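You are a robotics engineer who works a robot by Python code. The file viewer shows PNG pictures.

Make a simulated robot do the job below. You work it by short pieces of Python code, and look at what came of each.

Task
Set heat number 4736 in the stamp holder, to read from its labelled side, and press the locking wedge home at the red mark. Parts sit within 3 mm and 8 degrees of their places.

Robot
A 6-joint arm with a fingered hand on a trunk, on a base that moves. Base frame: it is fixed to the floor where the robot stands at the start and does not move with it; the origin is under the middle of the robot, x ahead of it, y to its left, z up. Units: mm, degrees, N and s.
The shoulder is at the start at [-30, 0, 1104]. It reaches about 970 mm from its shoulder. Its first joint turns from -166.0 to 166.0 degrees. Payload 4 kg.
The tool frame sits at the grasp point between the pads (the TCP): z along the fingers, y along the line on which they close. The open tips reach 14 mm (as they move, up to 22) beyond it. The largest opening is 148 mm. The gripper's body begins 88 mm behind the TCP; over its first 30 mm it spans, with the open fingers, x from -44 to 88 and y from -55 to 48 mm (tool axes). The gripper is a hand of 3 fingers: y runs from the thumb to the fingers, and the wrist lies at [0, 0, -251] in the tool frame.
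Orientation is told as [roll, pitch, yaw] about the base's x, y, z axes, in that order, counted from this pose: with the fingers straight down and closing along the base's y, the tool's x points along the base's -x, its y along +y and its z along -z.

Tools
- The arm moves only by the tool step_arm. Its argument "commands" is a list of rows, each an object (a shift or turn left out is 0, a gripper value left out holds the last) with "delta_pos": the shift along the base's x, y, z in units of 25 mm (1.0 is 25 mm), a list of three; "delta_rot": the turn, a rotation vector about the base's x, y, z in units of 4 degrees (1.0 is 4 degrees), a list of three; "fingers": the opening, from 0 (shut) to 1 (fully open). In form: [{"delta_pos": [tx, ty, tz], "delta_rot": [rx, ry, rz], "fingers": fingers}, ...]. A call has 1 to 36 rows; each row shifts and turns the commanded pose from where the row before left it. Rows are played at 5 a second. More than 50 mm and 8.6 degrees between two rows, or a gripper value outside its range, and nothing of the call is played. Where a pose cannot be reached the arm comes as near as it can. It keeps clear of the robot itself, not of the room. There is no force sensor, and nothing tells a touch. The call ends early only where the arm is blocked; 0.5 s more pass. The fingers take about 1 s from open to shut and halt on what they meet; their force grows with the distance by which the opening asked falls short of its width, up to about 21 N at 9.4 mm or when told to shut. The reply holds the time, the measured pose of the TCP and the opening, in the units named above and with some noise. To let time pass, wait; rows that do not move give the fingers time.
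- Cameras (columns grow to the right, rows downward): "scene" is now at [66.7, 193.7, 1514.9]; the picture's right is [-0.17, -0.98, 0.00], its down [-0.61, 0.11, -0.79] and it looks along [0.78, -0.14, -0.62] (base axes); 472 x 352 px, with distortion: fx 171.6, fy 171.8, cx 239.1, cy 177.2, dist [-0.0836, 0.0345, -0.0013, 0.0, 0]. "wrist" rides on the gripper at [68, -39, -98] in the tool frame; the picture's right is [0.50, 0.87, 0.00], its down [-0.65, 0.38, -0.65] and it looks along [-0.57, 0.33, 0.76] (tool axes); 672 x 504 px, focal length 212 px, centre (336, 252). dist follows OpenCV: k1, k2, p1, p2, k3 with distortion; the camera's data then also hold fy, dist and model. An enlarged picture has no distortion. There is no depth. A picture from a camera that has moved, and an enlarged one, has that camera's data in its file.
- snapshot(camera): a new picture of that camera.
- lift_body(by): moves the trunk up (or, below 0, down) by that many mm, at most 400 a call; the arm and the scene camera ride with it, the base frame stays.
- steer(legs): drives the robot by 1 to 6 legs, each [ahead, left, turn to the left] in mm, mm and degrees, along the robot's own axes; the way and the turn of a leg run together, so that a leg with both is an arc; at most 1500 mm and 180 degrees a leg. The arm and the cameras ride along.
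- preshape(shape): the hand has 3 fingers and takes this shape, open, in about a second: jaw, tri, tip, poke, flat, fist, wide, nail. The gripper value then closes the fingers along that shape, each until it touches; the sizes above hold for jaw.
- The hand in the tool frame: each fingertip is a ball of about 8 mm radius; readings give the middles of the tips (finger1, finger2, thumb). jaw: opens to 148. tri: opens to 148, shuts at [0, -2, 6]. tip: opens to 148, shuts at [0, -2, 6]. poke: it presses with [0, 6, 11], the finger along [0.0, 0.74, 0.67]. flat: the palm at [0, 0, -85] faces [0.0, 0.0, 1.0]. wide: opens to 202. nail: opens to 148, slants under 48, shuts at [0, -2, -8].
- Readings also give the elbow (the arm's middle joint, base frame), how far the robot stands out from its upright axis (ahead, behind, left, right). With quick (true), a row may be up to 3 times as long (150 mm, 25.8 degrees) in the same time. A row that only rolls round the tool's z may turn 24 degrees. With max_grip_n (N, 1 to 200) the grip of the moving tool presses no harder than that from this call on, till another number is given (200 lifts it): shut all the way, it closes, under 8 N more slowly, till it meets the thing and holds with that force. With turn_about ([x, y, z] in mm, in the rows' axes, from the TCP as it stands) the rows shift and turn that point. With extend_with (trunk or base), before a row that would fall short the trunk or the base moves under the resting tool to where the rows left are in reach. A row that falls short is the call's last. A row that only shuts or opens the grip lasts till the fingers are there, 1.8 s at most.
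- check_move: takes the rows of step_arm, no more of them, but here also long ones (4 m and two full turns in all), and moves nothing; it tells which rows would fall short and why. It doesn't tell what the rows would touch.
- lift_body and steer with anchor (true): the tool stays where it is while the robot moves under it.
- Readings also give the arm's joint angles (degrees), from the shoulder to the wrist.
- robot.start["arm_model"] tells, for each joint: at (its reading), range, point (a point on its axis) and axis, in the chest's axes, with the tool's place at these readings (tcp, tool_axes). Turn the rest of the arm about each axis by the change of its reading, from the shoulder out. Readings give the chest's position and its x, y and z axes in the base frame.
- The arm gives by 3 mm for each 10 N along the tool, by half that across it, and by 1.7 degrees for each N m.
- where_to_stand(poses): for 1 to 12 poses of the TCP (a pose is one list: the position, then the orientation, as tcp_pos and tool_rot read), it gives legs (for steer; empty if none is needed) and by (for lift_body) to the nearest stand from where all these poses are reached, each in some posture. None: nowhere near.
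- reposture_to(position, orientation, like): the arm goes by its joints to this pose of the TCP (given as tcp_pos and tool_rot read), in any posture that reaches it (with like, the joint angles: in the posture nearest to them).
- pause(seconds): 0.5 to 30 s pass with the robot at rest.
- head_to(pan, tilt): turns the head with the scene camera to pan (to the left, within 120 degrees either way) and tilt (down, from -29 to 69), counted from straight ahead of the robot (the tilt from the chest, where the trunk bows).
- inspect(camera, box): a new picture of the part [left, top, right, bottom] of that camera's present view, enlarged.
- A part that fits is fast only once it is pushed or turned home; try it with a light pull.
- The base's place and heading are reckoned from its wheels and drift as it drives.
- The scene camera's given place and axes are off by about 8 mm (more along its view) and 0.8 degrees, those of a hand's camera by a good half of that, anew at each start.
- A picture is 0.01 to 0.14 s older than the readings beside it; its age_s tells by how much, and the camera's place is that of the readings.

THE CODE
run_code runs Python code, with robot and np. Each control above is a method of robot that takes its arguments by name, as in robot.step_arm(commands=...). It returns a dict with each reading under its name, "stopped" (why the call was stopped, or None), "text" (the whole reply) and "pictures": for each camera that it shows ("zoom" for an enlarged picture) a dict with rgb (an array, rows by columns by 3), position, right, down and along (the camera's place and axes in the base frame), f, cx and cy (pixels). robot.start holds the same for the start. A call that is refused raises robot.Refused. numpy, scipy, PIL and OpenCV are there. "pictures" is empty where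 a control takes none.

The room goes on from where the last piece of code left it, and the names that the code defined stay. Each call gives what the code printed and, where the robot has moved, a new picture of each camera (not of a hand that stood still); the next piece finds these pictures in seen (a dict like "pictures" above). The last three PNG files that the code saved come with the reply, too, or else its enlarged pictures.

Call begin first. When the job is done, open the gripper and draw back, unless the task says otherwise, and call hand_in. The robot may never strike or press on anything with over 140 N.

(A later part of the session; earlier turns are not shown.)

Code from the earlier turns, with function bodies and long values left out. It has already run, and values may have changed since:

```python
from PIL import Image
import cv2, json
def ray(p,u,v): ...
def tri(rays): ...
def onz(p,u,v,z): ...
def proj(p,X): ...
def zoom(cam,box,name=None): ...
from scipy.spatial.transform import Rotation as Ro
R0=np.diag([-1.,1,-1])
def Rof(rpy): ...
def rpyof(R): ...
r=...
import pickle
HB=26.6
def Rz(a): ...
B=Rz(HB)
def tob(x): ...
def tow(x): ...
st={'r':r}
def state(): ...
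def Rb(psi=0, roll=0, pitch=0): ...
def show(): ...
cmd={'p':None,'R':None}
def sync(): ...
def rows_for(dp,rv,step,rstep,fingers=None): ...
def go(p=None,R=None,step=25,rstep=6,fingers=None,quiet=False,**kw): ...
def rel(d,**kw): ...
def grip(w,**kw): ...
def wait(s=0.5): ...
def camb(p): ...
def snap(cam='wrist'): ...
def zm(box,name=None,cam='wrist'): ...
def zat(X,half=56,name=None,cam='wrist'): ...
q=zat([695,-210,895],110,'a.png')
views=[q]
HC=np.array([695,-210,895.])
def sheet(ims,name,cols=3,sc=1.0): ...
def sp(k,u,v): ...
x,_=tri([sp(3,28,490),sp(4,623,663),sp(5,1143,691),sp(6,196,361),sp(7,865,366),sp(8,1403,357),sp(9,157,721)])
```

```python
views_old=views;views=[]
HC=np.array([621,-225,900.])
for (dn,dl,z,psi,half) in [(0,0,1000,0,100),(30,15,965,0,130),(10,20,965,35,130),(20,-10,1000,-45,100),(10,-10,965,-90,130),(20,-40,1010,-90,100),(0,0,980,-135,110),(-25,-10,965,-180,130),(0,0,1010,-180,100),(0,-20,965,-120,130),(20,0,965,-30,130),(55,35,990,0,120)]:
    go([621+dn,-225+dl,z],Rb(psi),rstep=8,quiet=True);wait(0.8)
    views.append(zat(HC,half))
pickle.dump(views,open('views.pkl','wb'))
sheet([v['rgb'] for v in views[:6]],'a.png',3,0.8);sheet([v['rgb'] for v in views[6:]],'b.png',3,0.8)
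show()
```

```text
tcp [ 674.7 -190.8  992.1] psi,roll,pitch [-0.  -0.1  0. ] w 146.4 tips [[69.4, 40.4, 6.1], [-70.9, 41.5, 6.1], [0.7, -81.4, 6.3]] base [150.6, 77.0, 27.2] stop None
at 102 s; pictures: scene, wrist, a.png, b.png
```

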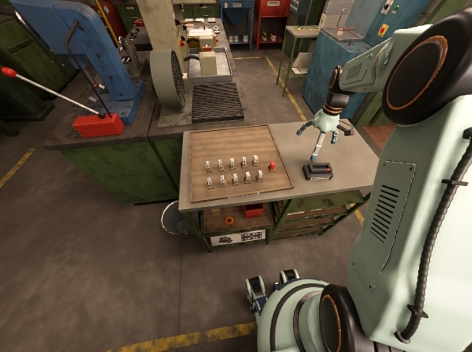

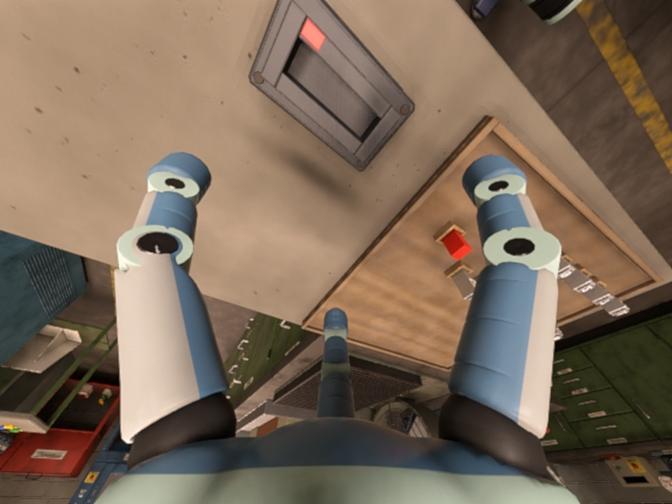

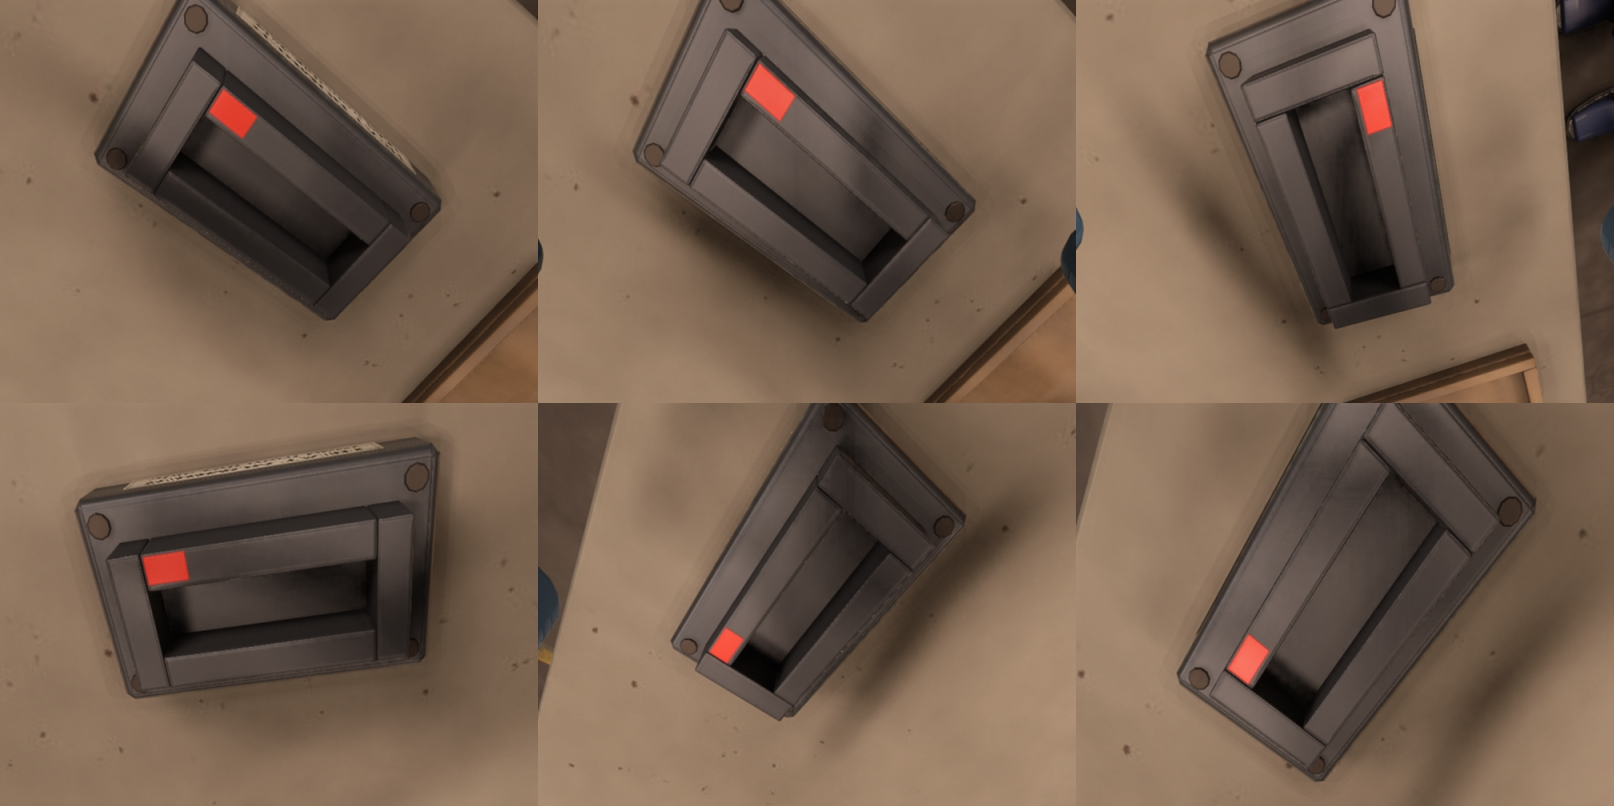

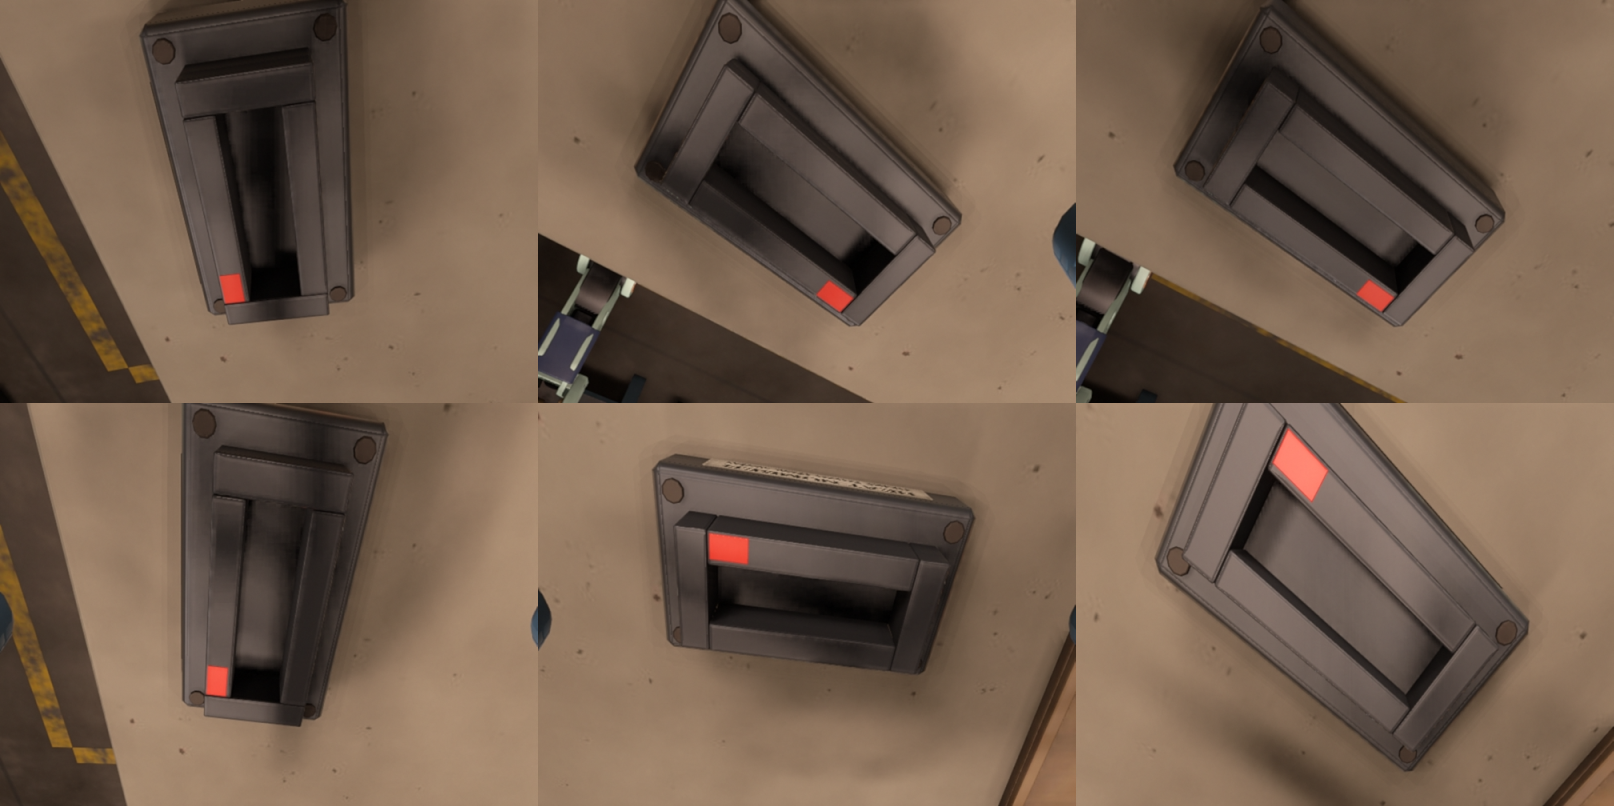

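```python
from scipy.optimize import least_squares
man={0:{'FR':(196,18),'BR':(116,158),'FL':(420,212)},1:{'BR':(654,154),'FL':(955,211)},2:{'BR':(1230,65),'FL':(1438,284)},3:{'FR':(99,526),'FL':(417,477)},
4:{'FL':(833,418),'BL':(944,525),'FR':(688,647)},5:{'BL':(1509,511),'FR':(1199,678)},6:{'FL':(163,50),'BL':(325,27),'BR':(338,293)},7:{'BL':(730,28),'BR':(942,226)},
8:{'BL':(1271,40),'FL':(1194,170),'BR':(1484,223)},9:{'FL':(204,423),'BL':(365,450),'FR':(196,699)},10:{'FR':(673,490),'FL':(954,532)},11:{'FL':(1506,632),'BL':(1408,754)}}
obs=[]
for k,d in man.items():
    kk=k%6
    for n,(u,v) in d.items(): obs.append((k,n,(u-(kk%3)*538+0.5)/0.8,(v-(kk//3)*403+0.5)/0.8,1.0))
def redquad(im):
    a=im.astype(float);s=a[...,0]-0.5*(a[...,1]+a[...,2])
    up=cv2.resize(s,None,fx=4,fy=4,interpolation=cv2.INTER_CUBIC)
    m=(up>0.5*(np.percentile(s[s>70],50)+10)).astype(np.uint8)
    cs,_=cv2.findContours(m,cv2.RETR_EXTERNAL,cv2.CHAIN_APPROX_NONE)
    c=max(cs,key=cv2.contourArea)
    q=cv2.approxPolyDP(c,0.04*cv2.arcLength(c,True),True)[:,0].astype(float)
    c=c[:,0].astype(float);L=[]
    for i in range(len(q)):
        a0,b0=q[i],q[(i+1)%len(q)];d=(b0-a0);l=np.linalg.norm(d);d/=l
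        t=(c-a0)@d;e=np.abs((c-a0)@np.array([-d[1],d[0]]))
        P=c[(t>0.2*l)&(t<0.8*l)&(e<12)];mu=P.mean(0);nn=np.linalg.svd(P-mu)[2][1];L.append((nn,nn@mu))
    return np.array([(np.linalg.solve([L[i-1][0],L[i][0]],[L[i-1][1],L[i][1]])+0.5)/4 for i in range(len(q))])
for k,v in enumerate(views):
    q=redquad(v['rgb']);P=np.array([onz(v,*x,908.5) for x in q]);c=P.mean(0)
    print(k,len(q),c.round(1))
    for x,p in zip(q,P):
        obs.append((k,'r%d%d'%(p[0]>c[0],p[1]>c[1]),x[0],x[1],0.6))
names=sorted(set(o[1] for o in obs))
X0={n:tri([ray(views[o[0]],o[2],o[3]) for o in obs if o[1]==n])[0] for n in names}
def cmat(v): return np.array([v['right'],v['down'],v['along']]).T
def corr(v,he,dv=np.zeros(6)):
    C=cmat(v);q=dict(v)
    q['position']=v['position']+C@he[:3]+dv[:3]
    C2=Ro.from_rotvec(dv[3:],degrees=True).as_matrix()@C@Ro.from_rotvec(he[3:6],degrees=True).as_matrix()
    q['right'],q['down'],q['along']=C2.T
    return q
def res(x):
    he=x[:6];dv=x[6:6+6*len(views)].reshape(-1,6);X=dict(zip(names,x[6+6*len(views):].reshape(-1,3)))
    V=[corr(v,he,d) for v,d in zip(views,dv)]
    r=[(proj(V[k],X[n])-[u,v])/s for k,n,u,v,s in obs]
    return np.concatenate(r+[he/[4,4,4,.5,.5,.5],(dv/[.7,.7,.7,.12,.12,.12]).ravel()])
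x0=np.concatenate([np.zeros(6+6*len(views))]+[X0[n] for n in names])
sol=least_squares(res,x0);x=sol.x
HE=x[:6];DV=x[6:6+6*len(views)].reshape(-1,6);XP=dict(zip(names,x[6+6*len(views):].reshape(-1,3)))
cov=np.linalg.inv(sol.jac.T@sol.jac)
print('he',HE,np.sqrt(np.diag(cov))[:6]);print(DV.round(2));print(XP);print(np.sqrt(np.diag(cov))[-3:],np.sqrt(np.mean(sol.fun[:2*len(obs)]**2)))
```

```text
0 4 [ 599.8 -250.3  908.5]
1 4 [ 599.  -250.9  908.5]
2 4 [ 599.6 -249.1  908.5]
3 4 [ 600.7 -252.   908.5]
4 4 [ 600.5 -252.5  908.5]
5 4 [ 601.4 -252.9  908.5]
6 4 [ 599.3 -252.6  908.5]
7 4 [ 598.  -252.   908.5]
8 4 [ 597.9 -252.8  908.5]
9 3 [  852.8 -1611.4   908.5]
10 4 [ 599.9 -250.3  908.5]
11 4 [ 600.1 -250.1  908.5]
he [ 2.518 41.678 36.64  15.788 -1.11   0.301] [0.222 2.614 3.03  0.046 0.225 0.346]
[[ 22.02  12.33  -7.99  -1.44   3.59   0.42]
 [ -5.26  -2.3    9.44  -0.12  -0.85   0.55]
 [  4.51  -0.06   8.3   -0.66   1.11   0.31]
 [  5.32   5.91 -12.23  -0.94   0.41   0.65]
 [  2.79  -5.98  11.49   1.96   1.35   0.33]
 [ -5.51  22.54 -17.63  -5.69  -1.61  -0.33]
 [ -1.15 -12.38  14.75   2.47  -0.46  -0.3 ]
 [  9.44   4.57  10.93  -1.37   1.21   0.46]
 [-10.37  -1.51  -3.04  -0.46  -0.81  -0.88]
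 [ -3.73  -4.54 -23.23   2.89  -0.32  -0.14]
 [  5.54  -0.87   8.59   0.44   1.82   0.43]
 [-23.61 -17.71   0.63   2.96  -5.28  -1.52]]
{'BL': array([ 655.817, -173.756,  844.698]), 'BR': array([ 632.856, -249.704,  982.455]), 'FL': array([ 597.899, -167.556,  859.564]), 'FR': array([ 593.701, -261.331,  907.247]), 'r00': array([ 618.994, -229.283, 1039.585]), 'r01': array([ 619.483, -226.219, 1039.917]), 'r10': array([ 620.954, -229.394, 1040.192]), 'r11': array([ 621.114, -226.793, 1037.411])}
[0.237 0.24  4.045] 7.7457354187982475
at 102 s; pictures: none, as the robot has not moved
```

```python
def redquad(im):
    a=im.astype(float);s=a[...,0]-a[...,1]
    up=cv2.resize(s,None,fx=4,fy=4,interpolation=cv2.INTER_CUBIC)
    m=(up>0.5*(np.percentile(s[s>80],50)+10)).astype(np.uint8)
    cs,_=cv2.findContours(m,cv2.RETR_EXTERNAL,cv2.CHAIN_APPROX_NONE)
    c=max(cs,key=cv2.contourArea)
    q=cv2.approxPolyDP(c,0.04*cv2.arcLength(c,True),True)[:,0].astype(float)
    c=c[:,0].astype(float);L=[]
    for i in range(len(q)):
        a0,b0=q[i],q[(i+1)%len(q)];d=(b0-a0);l=np.linalg.norm(d);d/=l
        t=(c-a0)@d;e=np.abs((c-a0)@np.array([-d[1],d[0]]))
        P=c[(t>0.2*l)&(t<0.8*l)&(e<12)];mu=P.mean(0);nn=np.linalg.svd(P-mu)[2][1];L.append((nn,nn@mu))
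    return np.array([(np.linalg.solve([L[i-1][0],L[i][0]],[L[i-1][1],L[i][1]])+0.5)/4 for i in range(len(q))])
obs=[o for o in obs if o[1][0]!='r']
for k,v in enumerate(views):
    q=redquad(v['rgb']);P=np.array([onz(v,*x,908.5) for x in q]);c=P.mean(0)
    if len(q)!=4: print('skip',k);continue
    for x,p in zip(q,P):
        obs.append((k,'r%d%d'%(p[0]>c[0],p[1]>c[1]),x[0],x[1],0.6))
X0={n:tri([ray(views[o[0]],o[2],o[3]) for o in obs if o[1]==n])[0] for n in names}
x0=np.concatenate([np.zeros(6+6*len(views))]+[X0[n] for n in names])
sol=least_squares(res,x0);x=sol.x
HE=x[:6];DV=x[6:6+6*len(views)].reshape(-1,6);XP=dict(zip(names,x[6+6*len(views):].reshape(-1,3)))
cov=np.linalg.inv(sol.jac.T@sol.jac)
print('he',HE,np.sqrt(np.diag(cov))[:6]);print(DV.round(2));print(XP);print(np.sqrt(np.diag(cov))[-3:],np.sqrt(np.mean(sol.fun[:2*len(obs)]**2)))
```

```text
he [-0.116 -1.549 -1.549  0.081 -0.114 -0.178] [0.653 2.704 3.09  0.228 0.292 0.331]
[[-0.05 -0.02 -0.42  0.01 -0.    0.04]
 [ 0.82  0.49  0.34  0.07 -0.08 -0.02]
 [-0.51 -0.65 -0.12 -0.07  0.04 -0.06]
 [-0.04  0.58 -0.12  0.03  0.02  0.02]
 [-0.17 -0.04 -0.6   0.03  0.03 -0.04]
 [-0.56  0.14  0.27  0.01  0.06 -0.05]
 [ 0.11  0.29  0.57 -0.01 -0.    0.01]
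 [ 0.28 -0.26  0.7  -0.02 -0.    0.06]
 [-0.01 -0.08 -0.27 -0.02 -0.01  0.04]
 [-0.33 -0.31 -0.15 -0.    0.03  0.02]
 [ 0.15 -0.35  0.34 -0.05 -0.02  0.01]
 [ 0.31  0.22 -0.54  0.02 -0.02 -0.02]]
{'BL': array([ 651.877, -177.373,  882.776]), 'BR': array([ 638.759, -280.531,  882.301]), 'FL': array([ 598.493, -170.548,  882.585]), 'FR': array([ 585.093, -273.399,  883.388]), 'r00': array([ 593.738, -257.96 ,  905.696]), 'r01': array([ 595.393, -244.939,  905.588]), 'r10': array([ 601.821, -259.016,  905.706]), 'r11': array([ 603.506, -245.956,  905.525])}
[0.386 0.39  4.346] 0.38891433984814344
at 102 s; pictures: none, as the robot has not moved
```

```python
HC=np.array([618.5,-225.5,900.])
for (dn,dl,z,psi,ro,pi) in [(0,0,1005,0,0,-24),(20,0,1005,0,0,24),(0,0,1005,0,24,0),(0,0,1005,0,-24,0)]:
    R=Rb(psi,ro,pi)
    p=HC-R[:,2]*115
    go(p,R,rstep=6);wait(0.8)
    views.append(zat(HC,100))
go([630,-200,1020],Rb(0))
def boltc(v,X):
    # centre of brown bolt head near projection of X
    u,w=proj(corr(v,HE),X);h=24
    if u<h or w<h or u>672-h or w>504-h: return None
    return u,w
ims=[]
for k in range(12,16):
    v=views[k];q=redquad(v['rgb']);P=np.array([onz(corr(v,HE),*x,905.6) for x in q]);c=P.mean(0);print(k,len(q),c)
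    if len(q)==4:
        for x,p in zip(q,P): obs.append((k,'r%d%d'%(p[0]>c[0],p[1]>c[1]),x[0],x[1],0.6))
x0=np.concatenate([np.zeros(6+6*len(views))]+[X0[n] for n in names])
sol=least_squares(res,x0);x=sol.x
HE=x[:6];DV=x[6:6+6*len(views)].reshape(-1,6);XP=dict(zip(names,x[6+6*len(views):].reshape(-1,3)))
cov=np.linalg.inv(sol.jac.T@sol.jac)
print('he',HE,np.sqrt(np.diag(cov))[:6]);print(DV.round(2)[12:]);print(XP);print(np.sqrt(np.diag(cov))[-3:],np.sqrt(np.mean(sol.fun[:2*len(obs)]**2)))
sheet([v['rgb'] for v in views[12:]],'a.png',2,1)
```

```text
tcp [ 573.1 -225.  1007.5] psi,roll,pitch [  0.1  -0.3 -24.3] w 146.4 tips [[69.4, 40.4, 6.1], [-70.9, 41.5, 6.1], [0.7, -81.4, 6.3]] base [150.6, 77.0, 27.2] stop None
tcp [ 662.9 -225.6 1007.5] psi,roll,pitch [ 0.3 -0.2 24.2] w 146.4 tips [[69.4, 40.4, 6.1], [-70.9, 41.5, 6.1], [0.7, -81.4, 6.3]] base [150.6, 77.0, 27.2] stop None
tcp [ 619.  -273.5 1006.4] psi,roll,pitch [ 0.1 23.9 -0.1] w 146.4 tips [[69.4, 40.4, 6.1], [-70.9, 41.5, 6.1], [0.7, -81.4, 6.3]] base [150.6, 77.0, 27.2] stop None
tcp [ 618.3 -177.2 1006.3] psi,roll,pitch [  0.3 -24.   -0. ] w 146.4 tips [[69.4, 40.4, 6.1], [-70.9, 41.5, 6.1], [0.7, -81.4, 6.3]] base [150.6, 77.0, 27.2] stop None
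tcp [ 629.3 -199.  1020.2] psi,roll,pitch [ 0.4 -0.2 -0.2] w 146.4 tips [[69.4, 40.4, 6.1], [-70.9, 41.5, 6.1], [0.7, -81.4, 6.3]] base [150.6, 77.0, 27.2] stop None
12 4 [ 599.727 -253.028  905.6  ]
13 4 [ 598.646 -252.056  905.6  ]
14 5 [666.37  -48.417 905.6  ]
15 4 [ 599.056 -251.477  905.6  ]
he [-0.164 -1.329 -1.657  0.121 -0.048 -0.24 ] [0.632 1.167 1.617 0.214 0.268 0.314]
[[-0.33  0.71 -0.33  0.06  0.05  0.05]
 [ 0.01  0.01 -0.15 -0.   -0.01 -0.01]
 [ 0.    0.   -0.   -0.   -0.    0.  ]
 [-0.19 -0.42  0.05 -0.05  0.02 -0.01]]
{'BL': array([ 651.892, -177.315,  882.922]), 'BR': array([ 638.935, -280.554,  882.392]), 'FL': array([ 598.469, -170.567,  882.715]), 'FR': array([ 585.226, -273.498,  883.451]), 'r00': array([ 593.849, -258.035,  905.8  ]), 'r01': array([ 595.483, -244.992,  905.721]), 'r10': array([ 601.952, -259.076,  905.831]), 'r11': array([ 603.621, -245.991,  905.726])}
[0.332 0.335 1.195] 0.37799311063296986
at 114 s; pictures: scene, wrist, a.png
```

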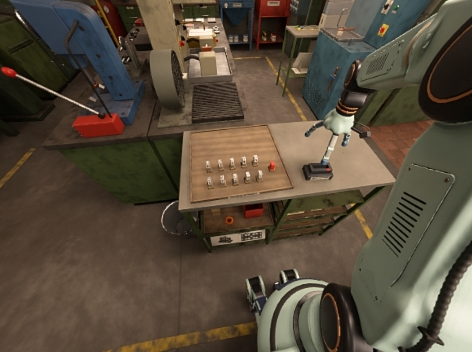

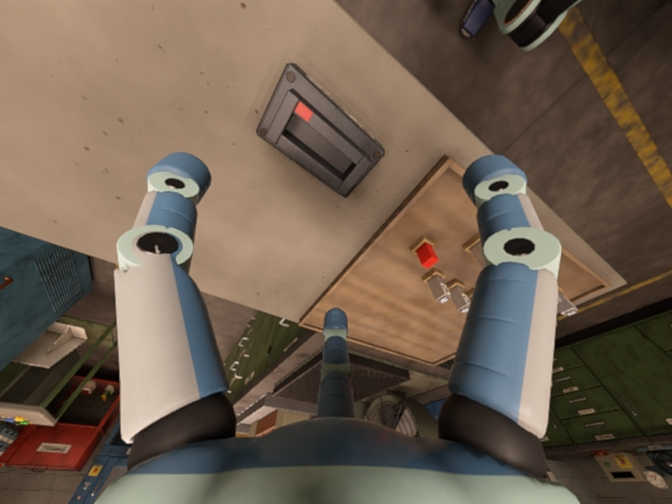

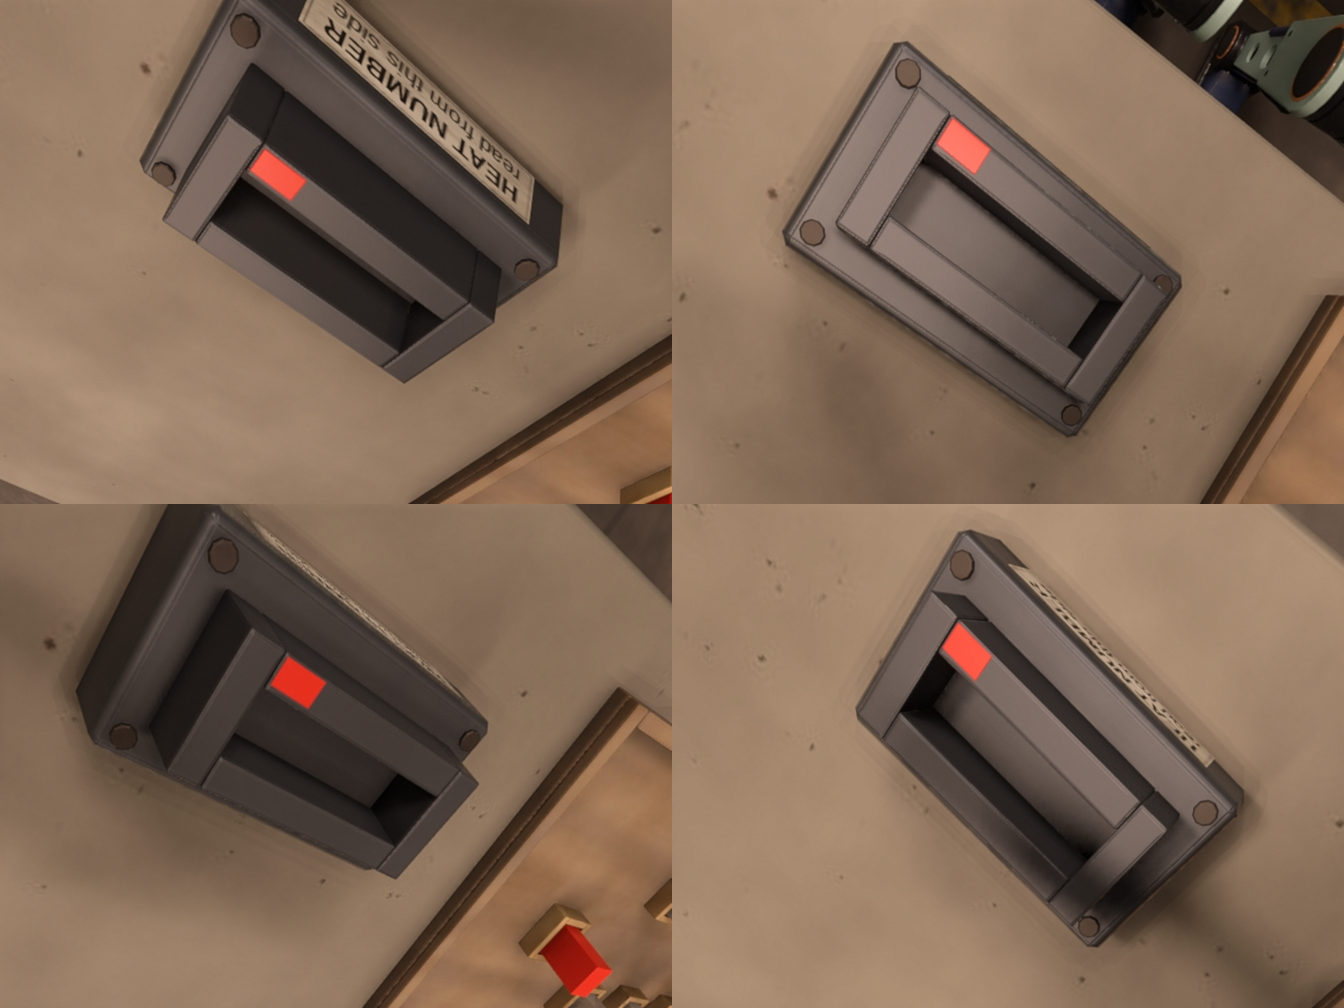

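```python
def rect(v,c,ang,hw,hh,s=8,grid=10,ax=None):
    # top view at plane z=c[2]; picture right = -l (holder axes), picture up = +n
    A=Rz(ang);ex=-A[:,1];ey=-A[:,0]
    if ax is not None: ex,ey=ax
    us=(np.arange(int(2*hw*s))+.5)/s-hw;vs=(np.arange(int(2*hh*s))+.5)/s-hh
    U,V=np.meshgrid(us,vs);P=np.array(c)+U[...,None]*ex+V[...,None]*ey-v['position']
    z=P@v['along'];mx=(v['cx']+v['f']*(P@v['right'])/z-.5).astype(np.float32);my=(v['cy']+v['f']*(P@v['down'])/z-.5).astype(np.float32)
    im=cv2.remap(v['rgb'],mx,my,cv2.INTER_CUBIC)
    if grid:
        for g in np.arange(-(hw//grid)*grid,hw+.1,grid):
            for h in np.arange(-(hh//grid)*grid,hh+.1,grid):
                cv2.circle(im,(int((g+hw)*s),int((h+hh)*s)),2 if (g or h) else 4,(0,255,0),-1)
    return im
VC=[corr(v,HE,d) for v,d in zip(views,DV)]
HC=np.mean([XP[k] for k in ['BL','BR','FL','FR']],0);HC[2]=905.5;HA=-7.25;print(HC)
def gam(i): return (255*(i/255.)**0.6).astype(np.uint8)
sheet([gam(rect(VC[k],HC,HA,55,27,7)) for k in [13,1,5,7,3,15]],'a.png',2)
print('floor',tri([ray(VC[13],1085-672,357),ray(VC[13],1085-672,357+0.01)]) if 0 else '')
print('floor FL corner',tri([ray(VC[13],1101-672,298),ray(VC[14],398,775-504),ray(VC[12],412,303)]))
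print('floor BR corner',tri([ray(VC[13],893-672,218),ray(VC[15],936-672,711-504)]))
```

```text
[ 618.631 -225.483  905.5  ]
floor 
floor FL corner (array([ 615.649, -197.745,  899.155]), [4.2, 4.0, 2.1])
floor BR corner (array([ 623.858, -260.426,  885.307]), [0.6, 0.6])
at 114 s; pictures: a.png
```

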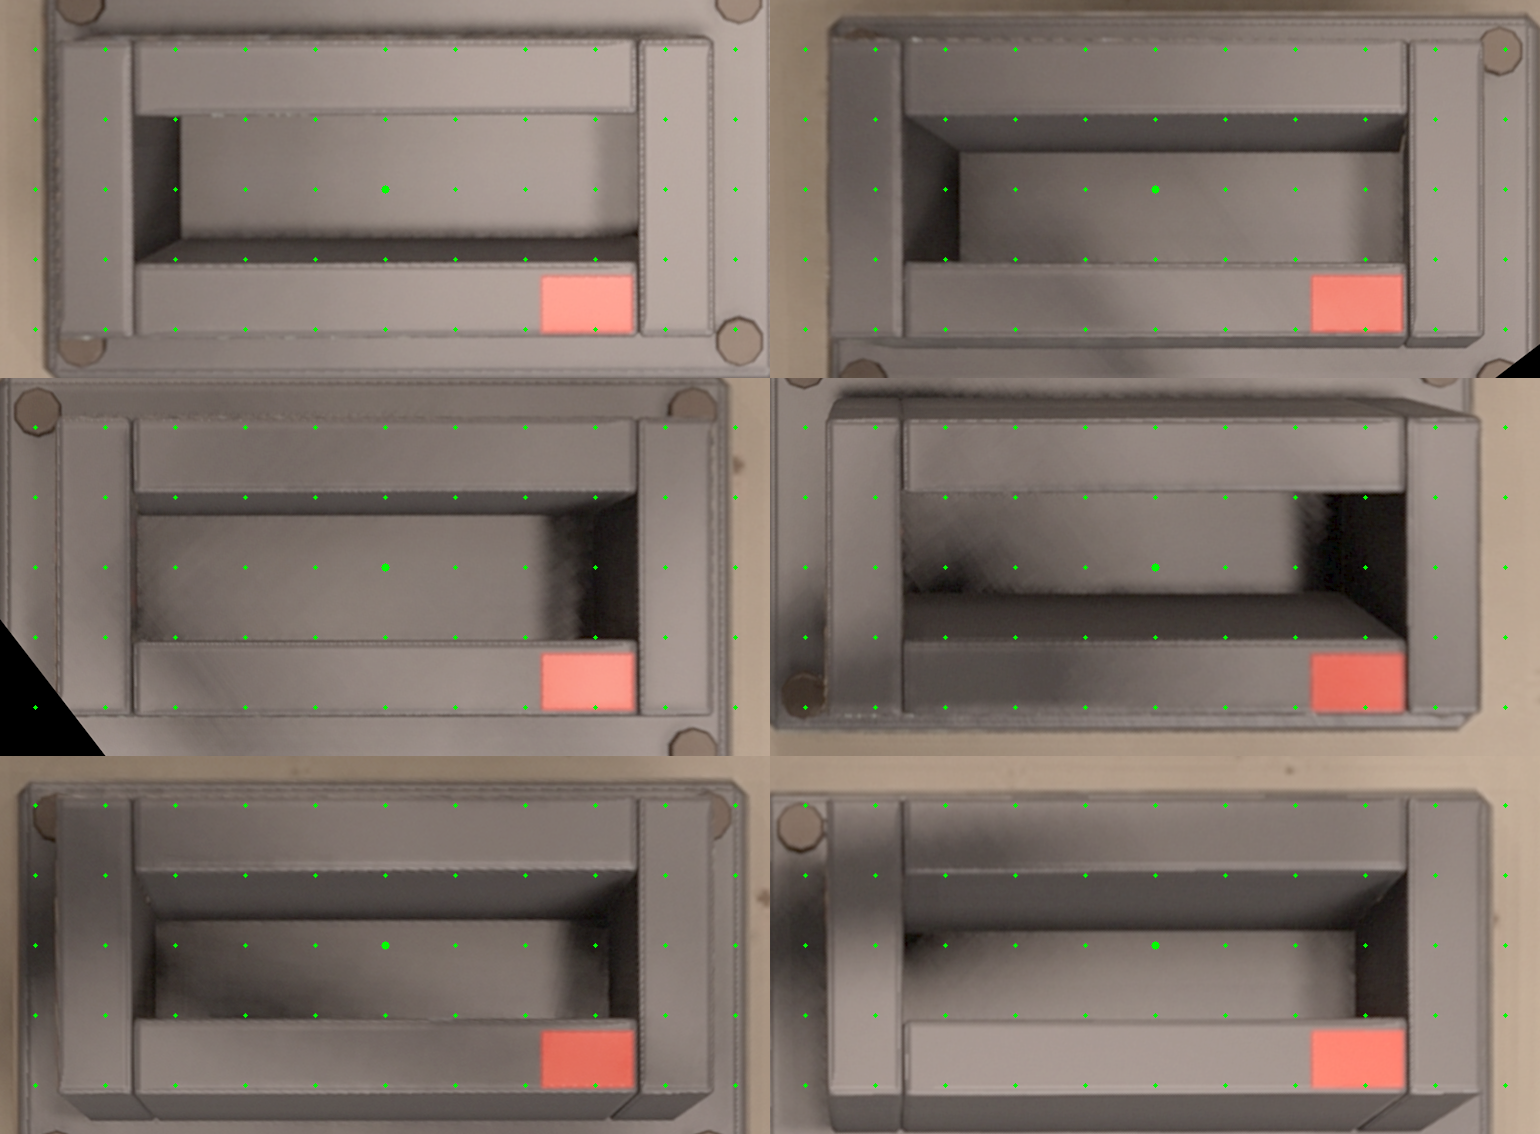

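```python
def hb(X): return Rz(HA).T@(np.array(X)-HC)   # holder coords (n,l,z rel. top)
def hw(x): return HC+Rz(HA)@np.array(x,float)
for k,nn in [(3,(27*7-(921-756))/7),(15,(27*7-(930-756))/7),(1,(27*7-152)/7)]:
    c=hb(VC[k]['position']);t=(10.7-c[0])/(nn-c[0]);print('depth',c[2]*(1-t))
sv=[]
for (n,l,z,psi,tg,half) in [(690,20,1000,0,(690,20,900),130),(690,20,990,-90,(690,20,900),130),(690,20,990,-180,(690,20,900),130),(690,230,1000,-180,(690,230,900),130),(690,230,990,-90,(690,230,900),130),(690,230,1000,0,(690,230,900),130)]:
    go([n,l,z],Rb(psi),rstep=8);wait(0.8)
    sv.append(corr(zat(tg,half),HE))
sheet([v['rgb'] for v in sv[:3]],'a.png',2,1);sheet([v['rgb'] for v in sv[3:]],'b.png',2,1)
```

```text
depth -23.61601109603383
depth -22.63846968832831
depth -22.352487213892424
tcp [ 691.    23.7 1001.8] psi,roll,pitch [ 0.3 -0.1 -0.1] w 146.4 tips [[69.4, 40.4, 6.1], [-70.9, 41.5, 6.1], [0.7, -81.4, 6.3]] base [150.6, 77.0, 27.2] stop None
tcp [689.8  21.3 991.8] psi,roll,pitch [-89.9   0.    0. ] w 146.4 tips [[69.4, 40.4, 6.1], [-70.9, 41.5, 6.1], [0.7, -81.4, 6.3]] base [150.6, 77.0, 27.2] stop None
tcp [689.7  19.7 992.5] psi,roll,pitch [-179.9    0.2    0.2] w 146.4 tips [[69.4, 40.4, 6.1], [-70.9, 41.5, 6.1], [0.7, -81.4, 6.3]] base [150.6, 77.0, 27.2] stop None
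tcp [ 686.9  230.7 1002.3] psi,roll,pitch [-179.9   -0.     0.3] w 146.4 tips [[69.4, 40.4, 6.1], [-70.9, 41.5, 6.1], [0.7, -81.4, 6.3]] base [150.6, 77.0, 27.2] stop None
tcp [691.4 229.5 992.6] psi,roll,pitch [-89.6  -0.1   0.1] w 146.4 tips [[69.4, 40.4, 6.1], [-70.9, 41.5, 6.1], [0.7, -81.4, 6.3]] base [150.6, 77.0, 27.2] stop None
tcp [ 690.2  230.1 1002.6] psi,roll,pitch [ 0.3 -0.2 -0.1] w 146.4 tips [[69.4, 40.4, 6.1], [-70.9, 41.5, 6.1], [0.7, -81.4, 6.3]] base [150.6, 77.0, 27.2] stop None
at 135 s; pictures: scene, wrist, a.png, b.png
```

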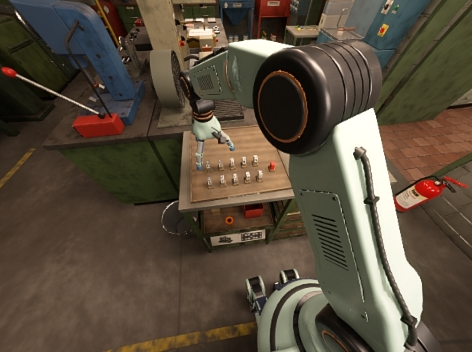

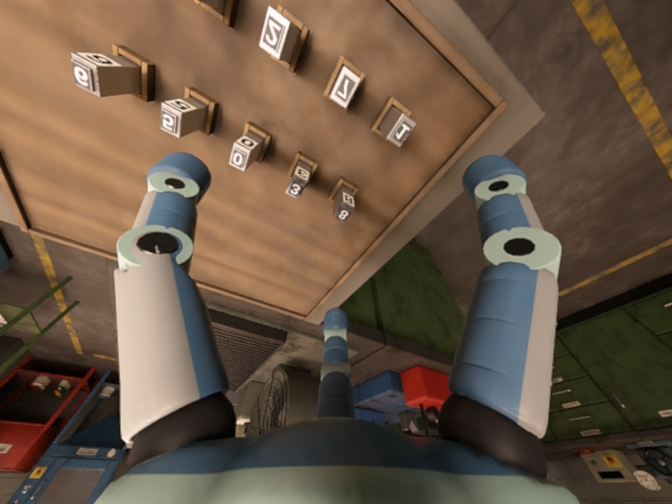

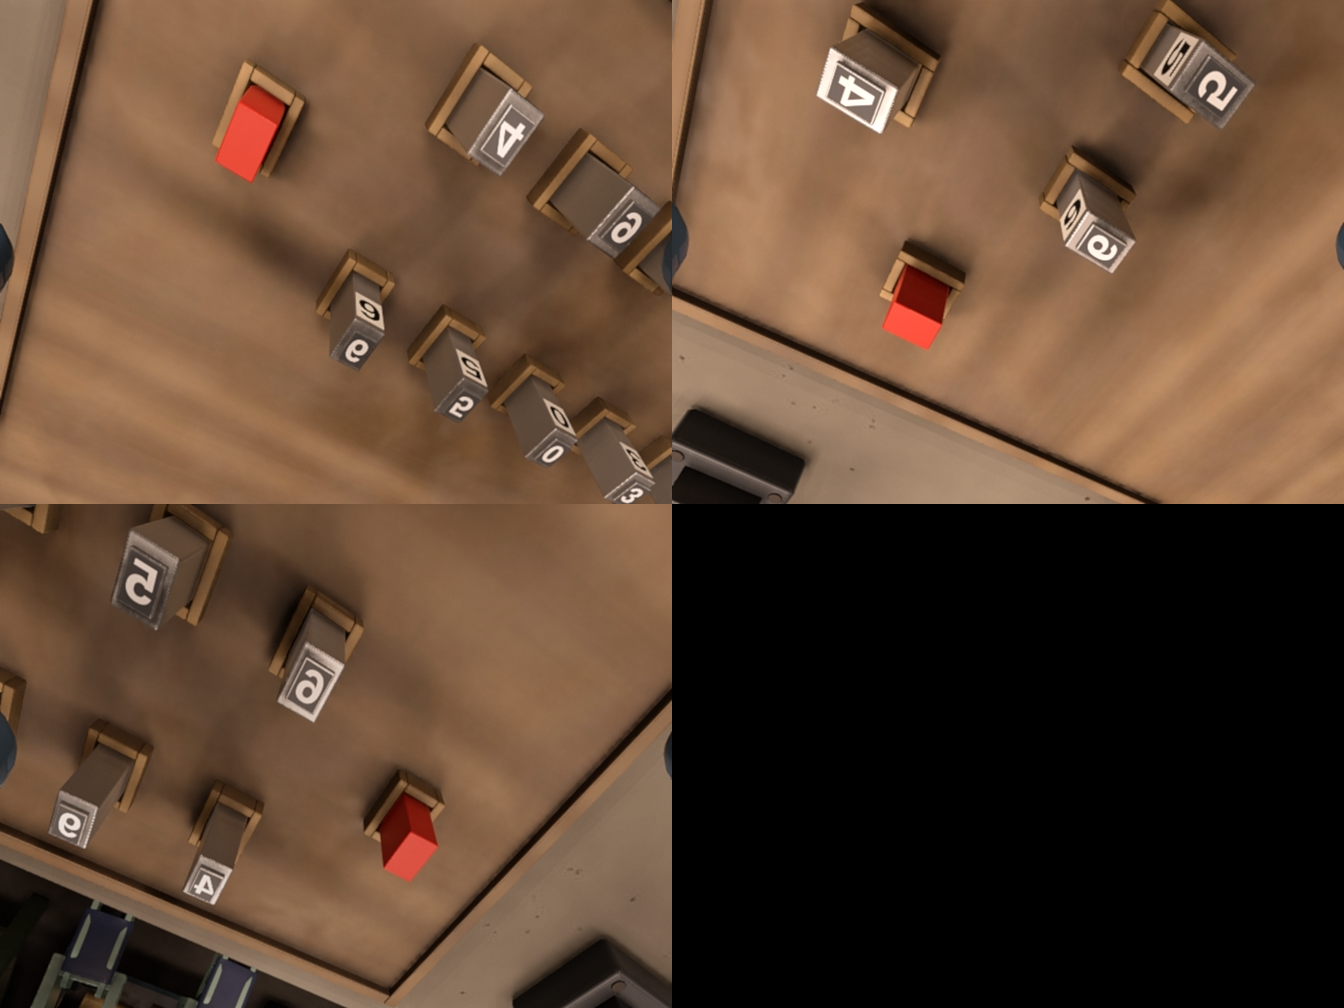

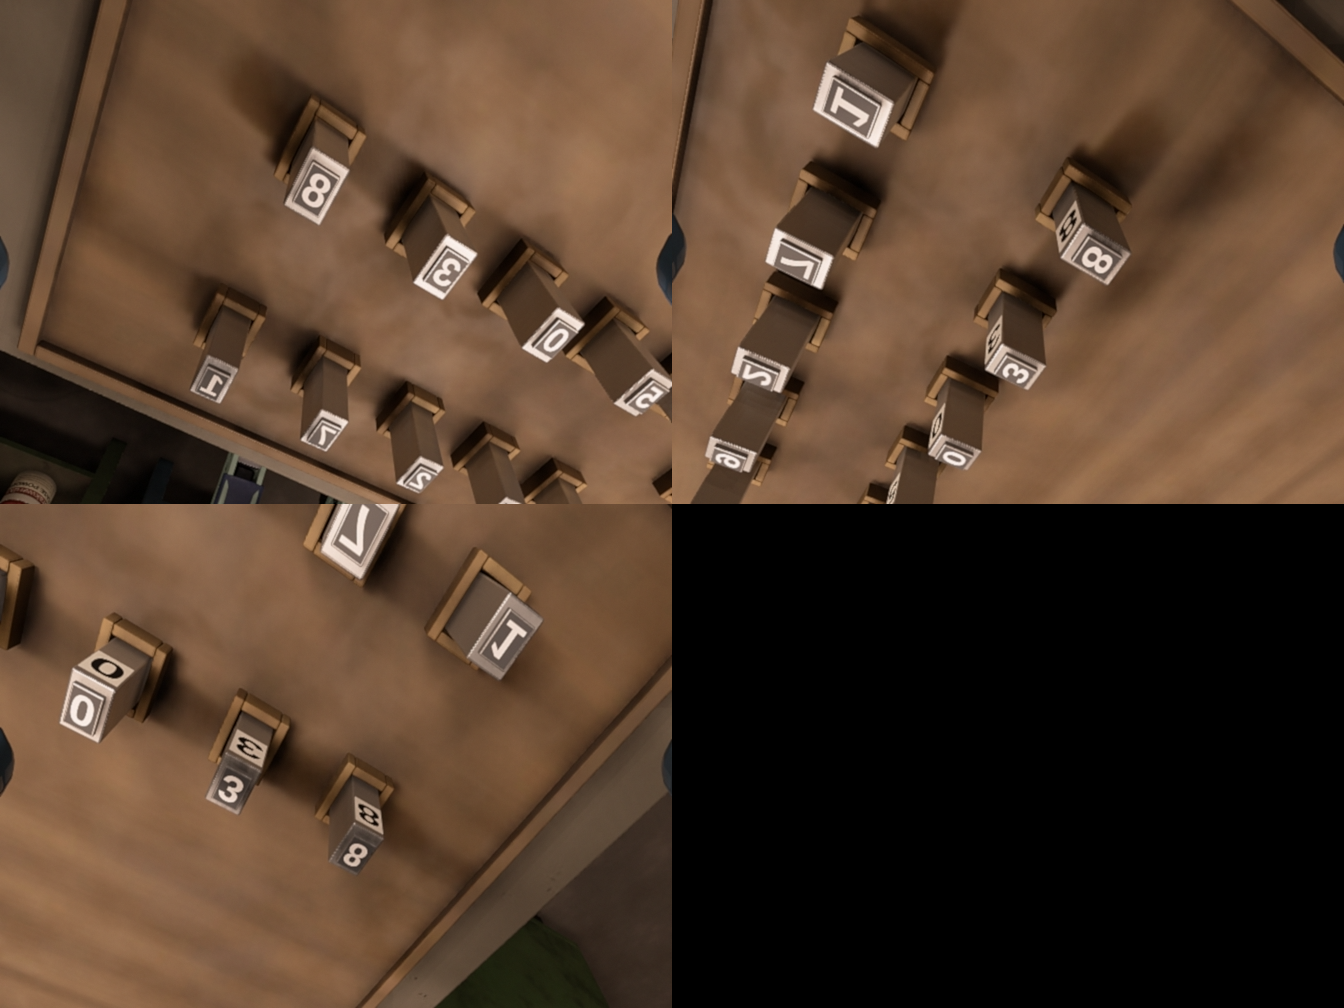

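```python
def s2(k,u,v):
    kk=k%3;return ray(sv[k],u-(kk%2)*672+.5,v-(kk//2)*504+.5)
T={}
T['W']=tri([s2(0,248,147),s2(1,913,322),s2(2,409,857)])
T['4']=tri([s2(0,506,138),s2(1,856,91),s2(2,207,883)])
T['6']=tri([s2(0,357,349),s2(1,1100,243),s2(2,311,684)])
T['3']=tri([s2(3,445,266),s2(4,1015,368),s2(5,230,788)])
T['7']=tri([s2(3,324,430),s2(4,798,260),s2(5,357,532)])
for k in T: print(k,T[k])
print('6 corners',tri([s2(0,356,370),s2(1,1112,272),s2(2,315,644)]), tri([s2(0,331,358),s2(1,1067,247),s2(2,313,721)]))
print('W corners',tri([s2(0,249,181),s2(1,942,321),s2(2,381,864)]),tri([s2(0,217,164),s2(1,929,349),s2(2,410,881)]))
print('socket 6 corner', tri([s2(0,351,250),s2(1,1043,199)]))
print('board corner',tri([s2(3,41,345),s2(3,41,345.01)]) if 0 else '')
ims=[]
for k,ids in [('W',(0,1,2)),('4',(0,1,2)),('6',(0,1,2)),('3',(3,4,5)),('7',(3,4,5))]:
    for i in ids: ims.append(rect(sv[i],T[k][0],0,17,17,9,5))
ims=[ims[3*j+i] for i in range(3) for j in range(5)]
sheet(ims,'a.png',5)
```

```text
W (array([671.241, -23.683, 900.111]), [1.2, 2.0, 1.5])
4 (array([626.04 ,  43.287, 911.658]), [1.2, 1.9, 1.5])
6 (array([711.947,  42.918, 911.17 ]), [1.0, 1.6, 1.4])
3 (array([711.533, 199.174, 915.432]), [0.3, 0.6, 0.8])
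7 (array([627.492, 199.749, 916.167]), [0.2, 0.6, 0.8])
6 corners (array([720.192,  44.026, 915.841]), [2.6, 4.7, 3.7]) (array([706.712,  36.454, 922.091]), [9.2, 8.4, 1.0])
W corners (array([675.146, -12.763, 914.973]), [6.7, 5.6, 5.1]) (array([675.437, -24.22 , 917.892]), [5.5, 5.6, 4.4])
socket 6 corner (array([698.6  ,  32.585, 855.128]), [0.1, 0.1])
board corner
at 135 s; pictures: a.png
```

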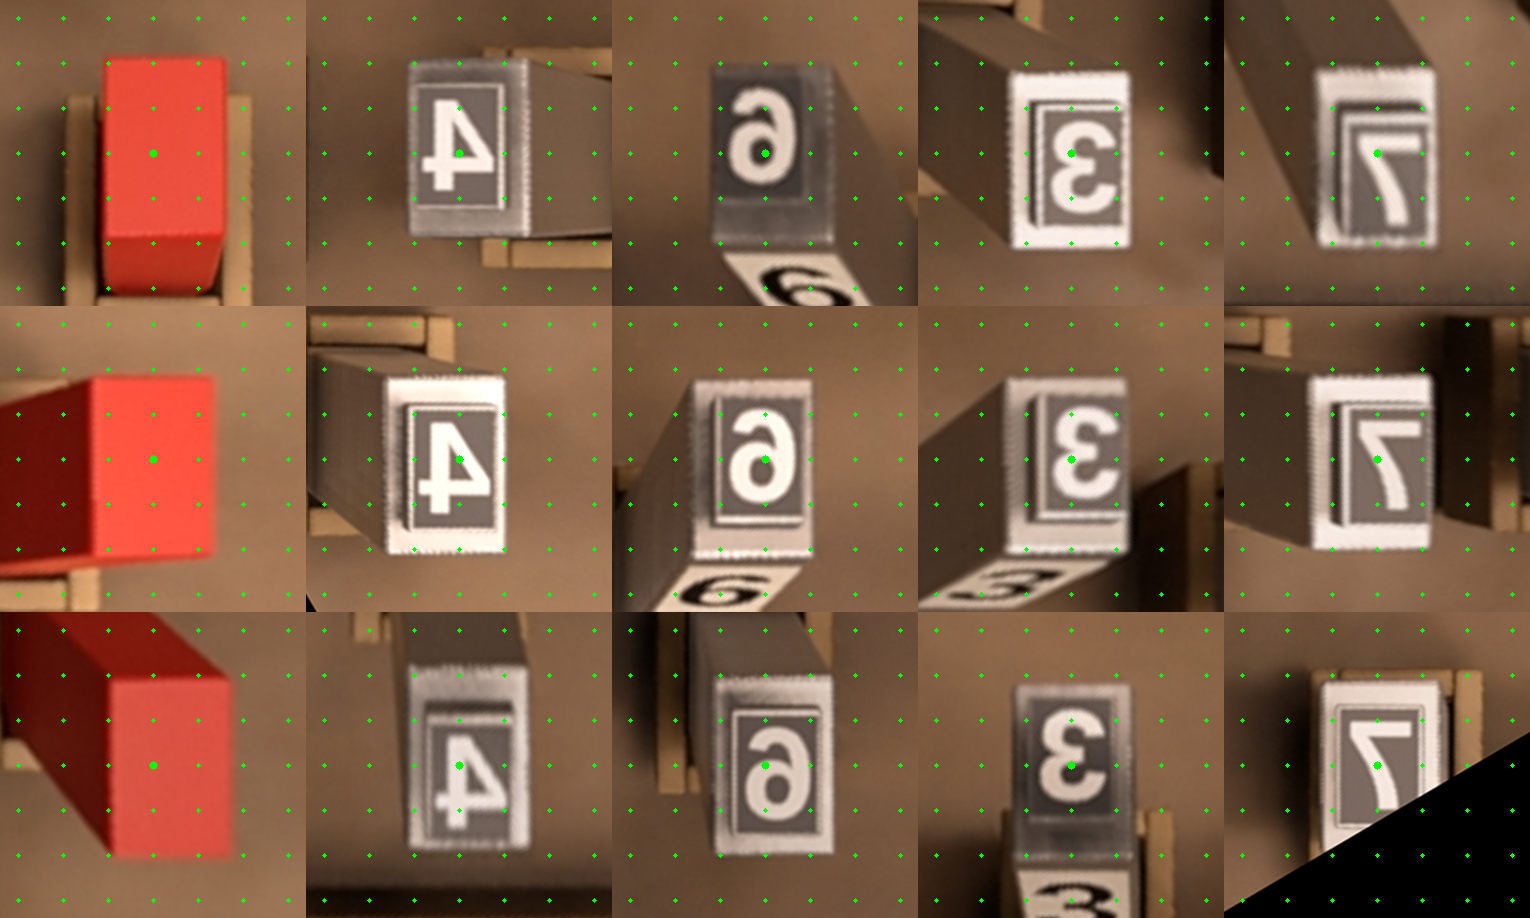

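```python
go([626.5,43.5,990],Rb(0),fingers=0.3)
go([626.5,43.5,940],step=15);wait(0.8);show()
v1=corr(zat([626.5,43.5,895],56,'a.png'),HE)
def boxpts(c,Rm,dims):
    # c: centre of top face; dims (n,l,L)
    P={}
    for a,sa in (('F',-1),('B',1)):
        for b,sb in (('R',-1),('L',1)):
            P['t'+a+b]=np.array(c)+Rm@np.array([sa*dims[0]/2,sb*dims[1]/2,0])
            P['b'+a+b]=np.array(c)+Rm@np.array([sa*dims[0]/2,sb*dims[1]/2,-dims[2]])
    return P
EDG=[('tFR','tFL'),('tFL','tBL'),('tBL','tBR'),('tBR','tFR'),('bFR','bFL'),('bFL','bBL'),('bBL','bBR'),('bBR','bFR')]+[('t'+k,'b'+k) for k in('FR','FL','BL','BR')]
def draw(v,P,im=None,col=(0,255,0),edges=EDG,sc=2):
    if im is None: im=cv2.resize(v['rgb'],None,fx=sc,fy=sc,interpolation=cv2.INTER_CUBIC)
    for a,b in edges:
        pa,pb=[tuple(int(round(t)) for t in (proj(v,P[k])*sc-.5)*16) for k in(a,b)]
        cv2.line(im,pa,pb,col,1,cv2.LINE_AA,4)
    return im
Image.fromarray(draw(v1,boxpts([626.5,43.5,912],np.eye(3),(20,13.2,56)))).save('a.png')
```

```text
tcp [628.   43.9 992.4] psi,roll,pitch [ 0.3 -0.1 -0.1] w 48.4 tips [[23.2, 12.5, 5.4], [-23.2, 13.4, 4.8], [0.0, -33.7, 5.2]] base [150.6, 77.0, 27.2] stop None
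tcp [628.   44.6 941.1] psi,roll,pitch [ 0.3 -0.2 -0.1] w 44.1 tips [[25.8, 14.9, 6.2], [-26.0, 14.7, 5.5], [0.5, -29.8, 6.0]] base [150.6, 77.0, 27.2] stop None
tcp [628.   44.6 941.5] psi,roll,pitch [ 0.3 -0.2 -0.1] w 44.1 tips [[25.8, 14.9, 6.2], [-26.0, 14.7, 5.5], [0.5, -29.8, 6.0]] base [150.6, 77.0, 27.2] stop None
at 139 s; pictures: scene, wrist, a.png
```

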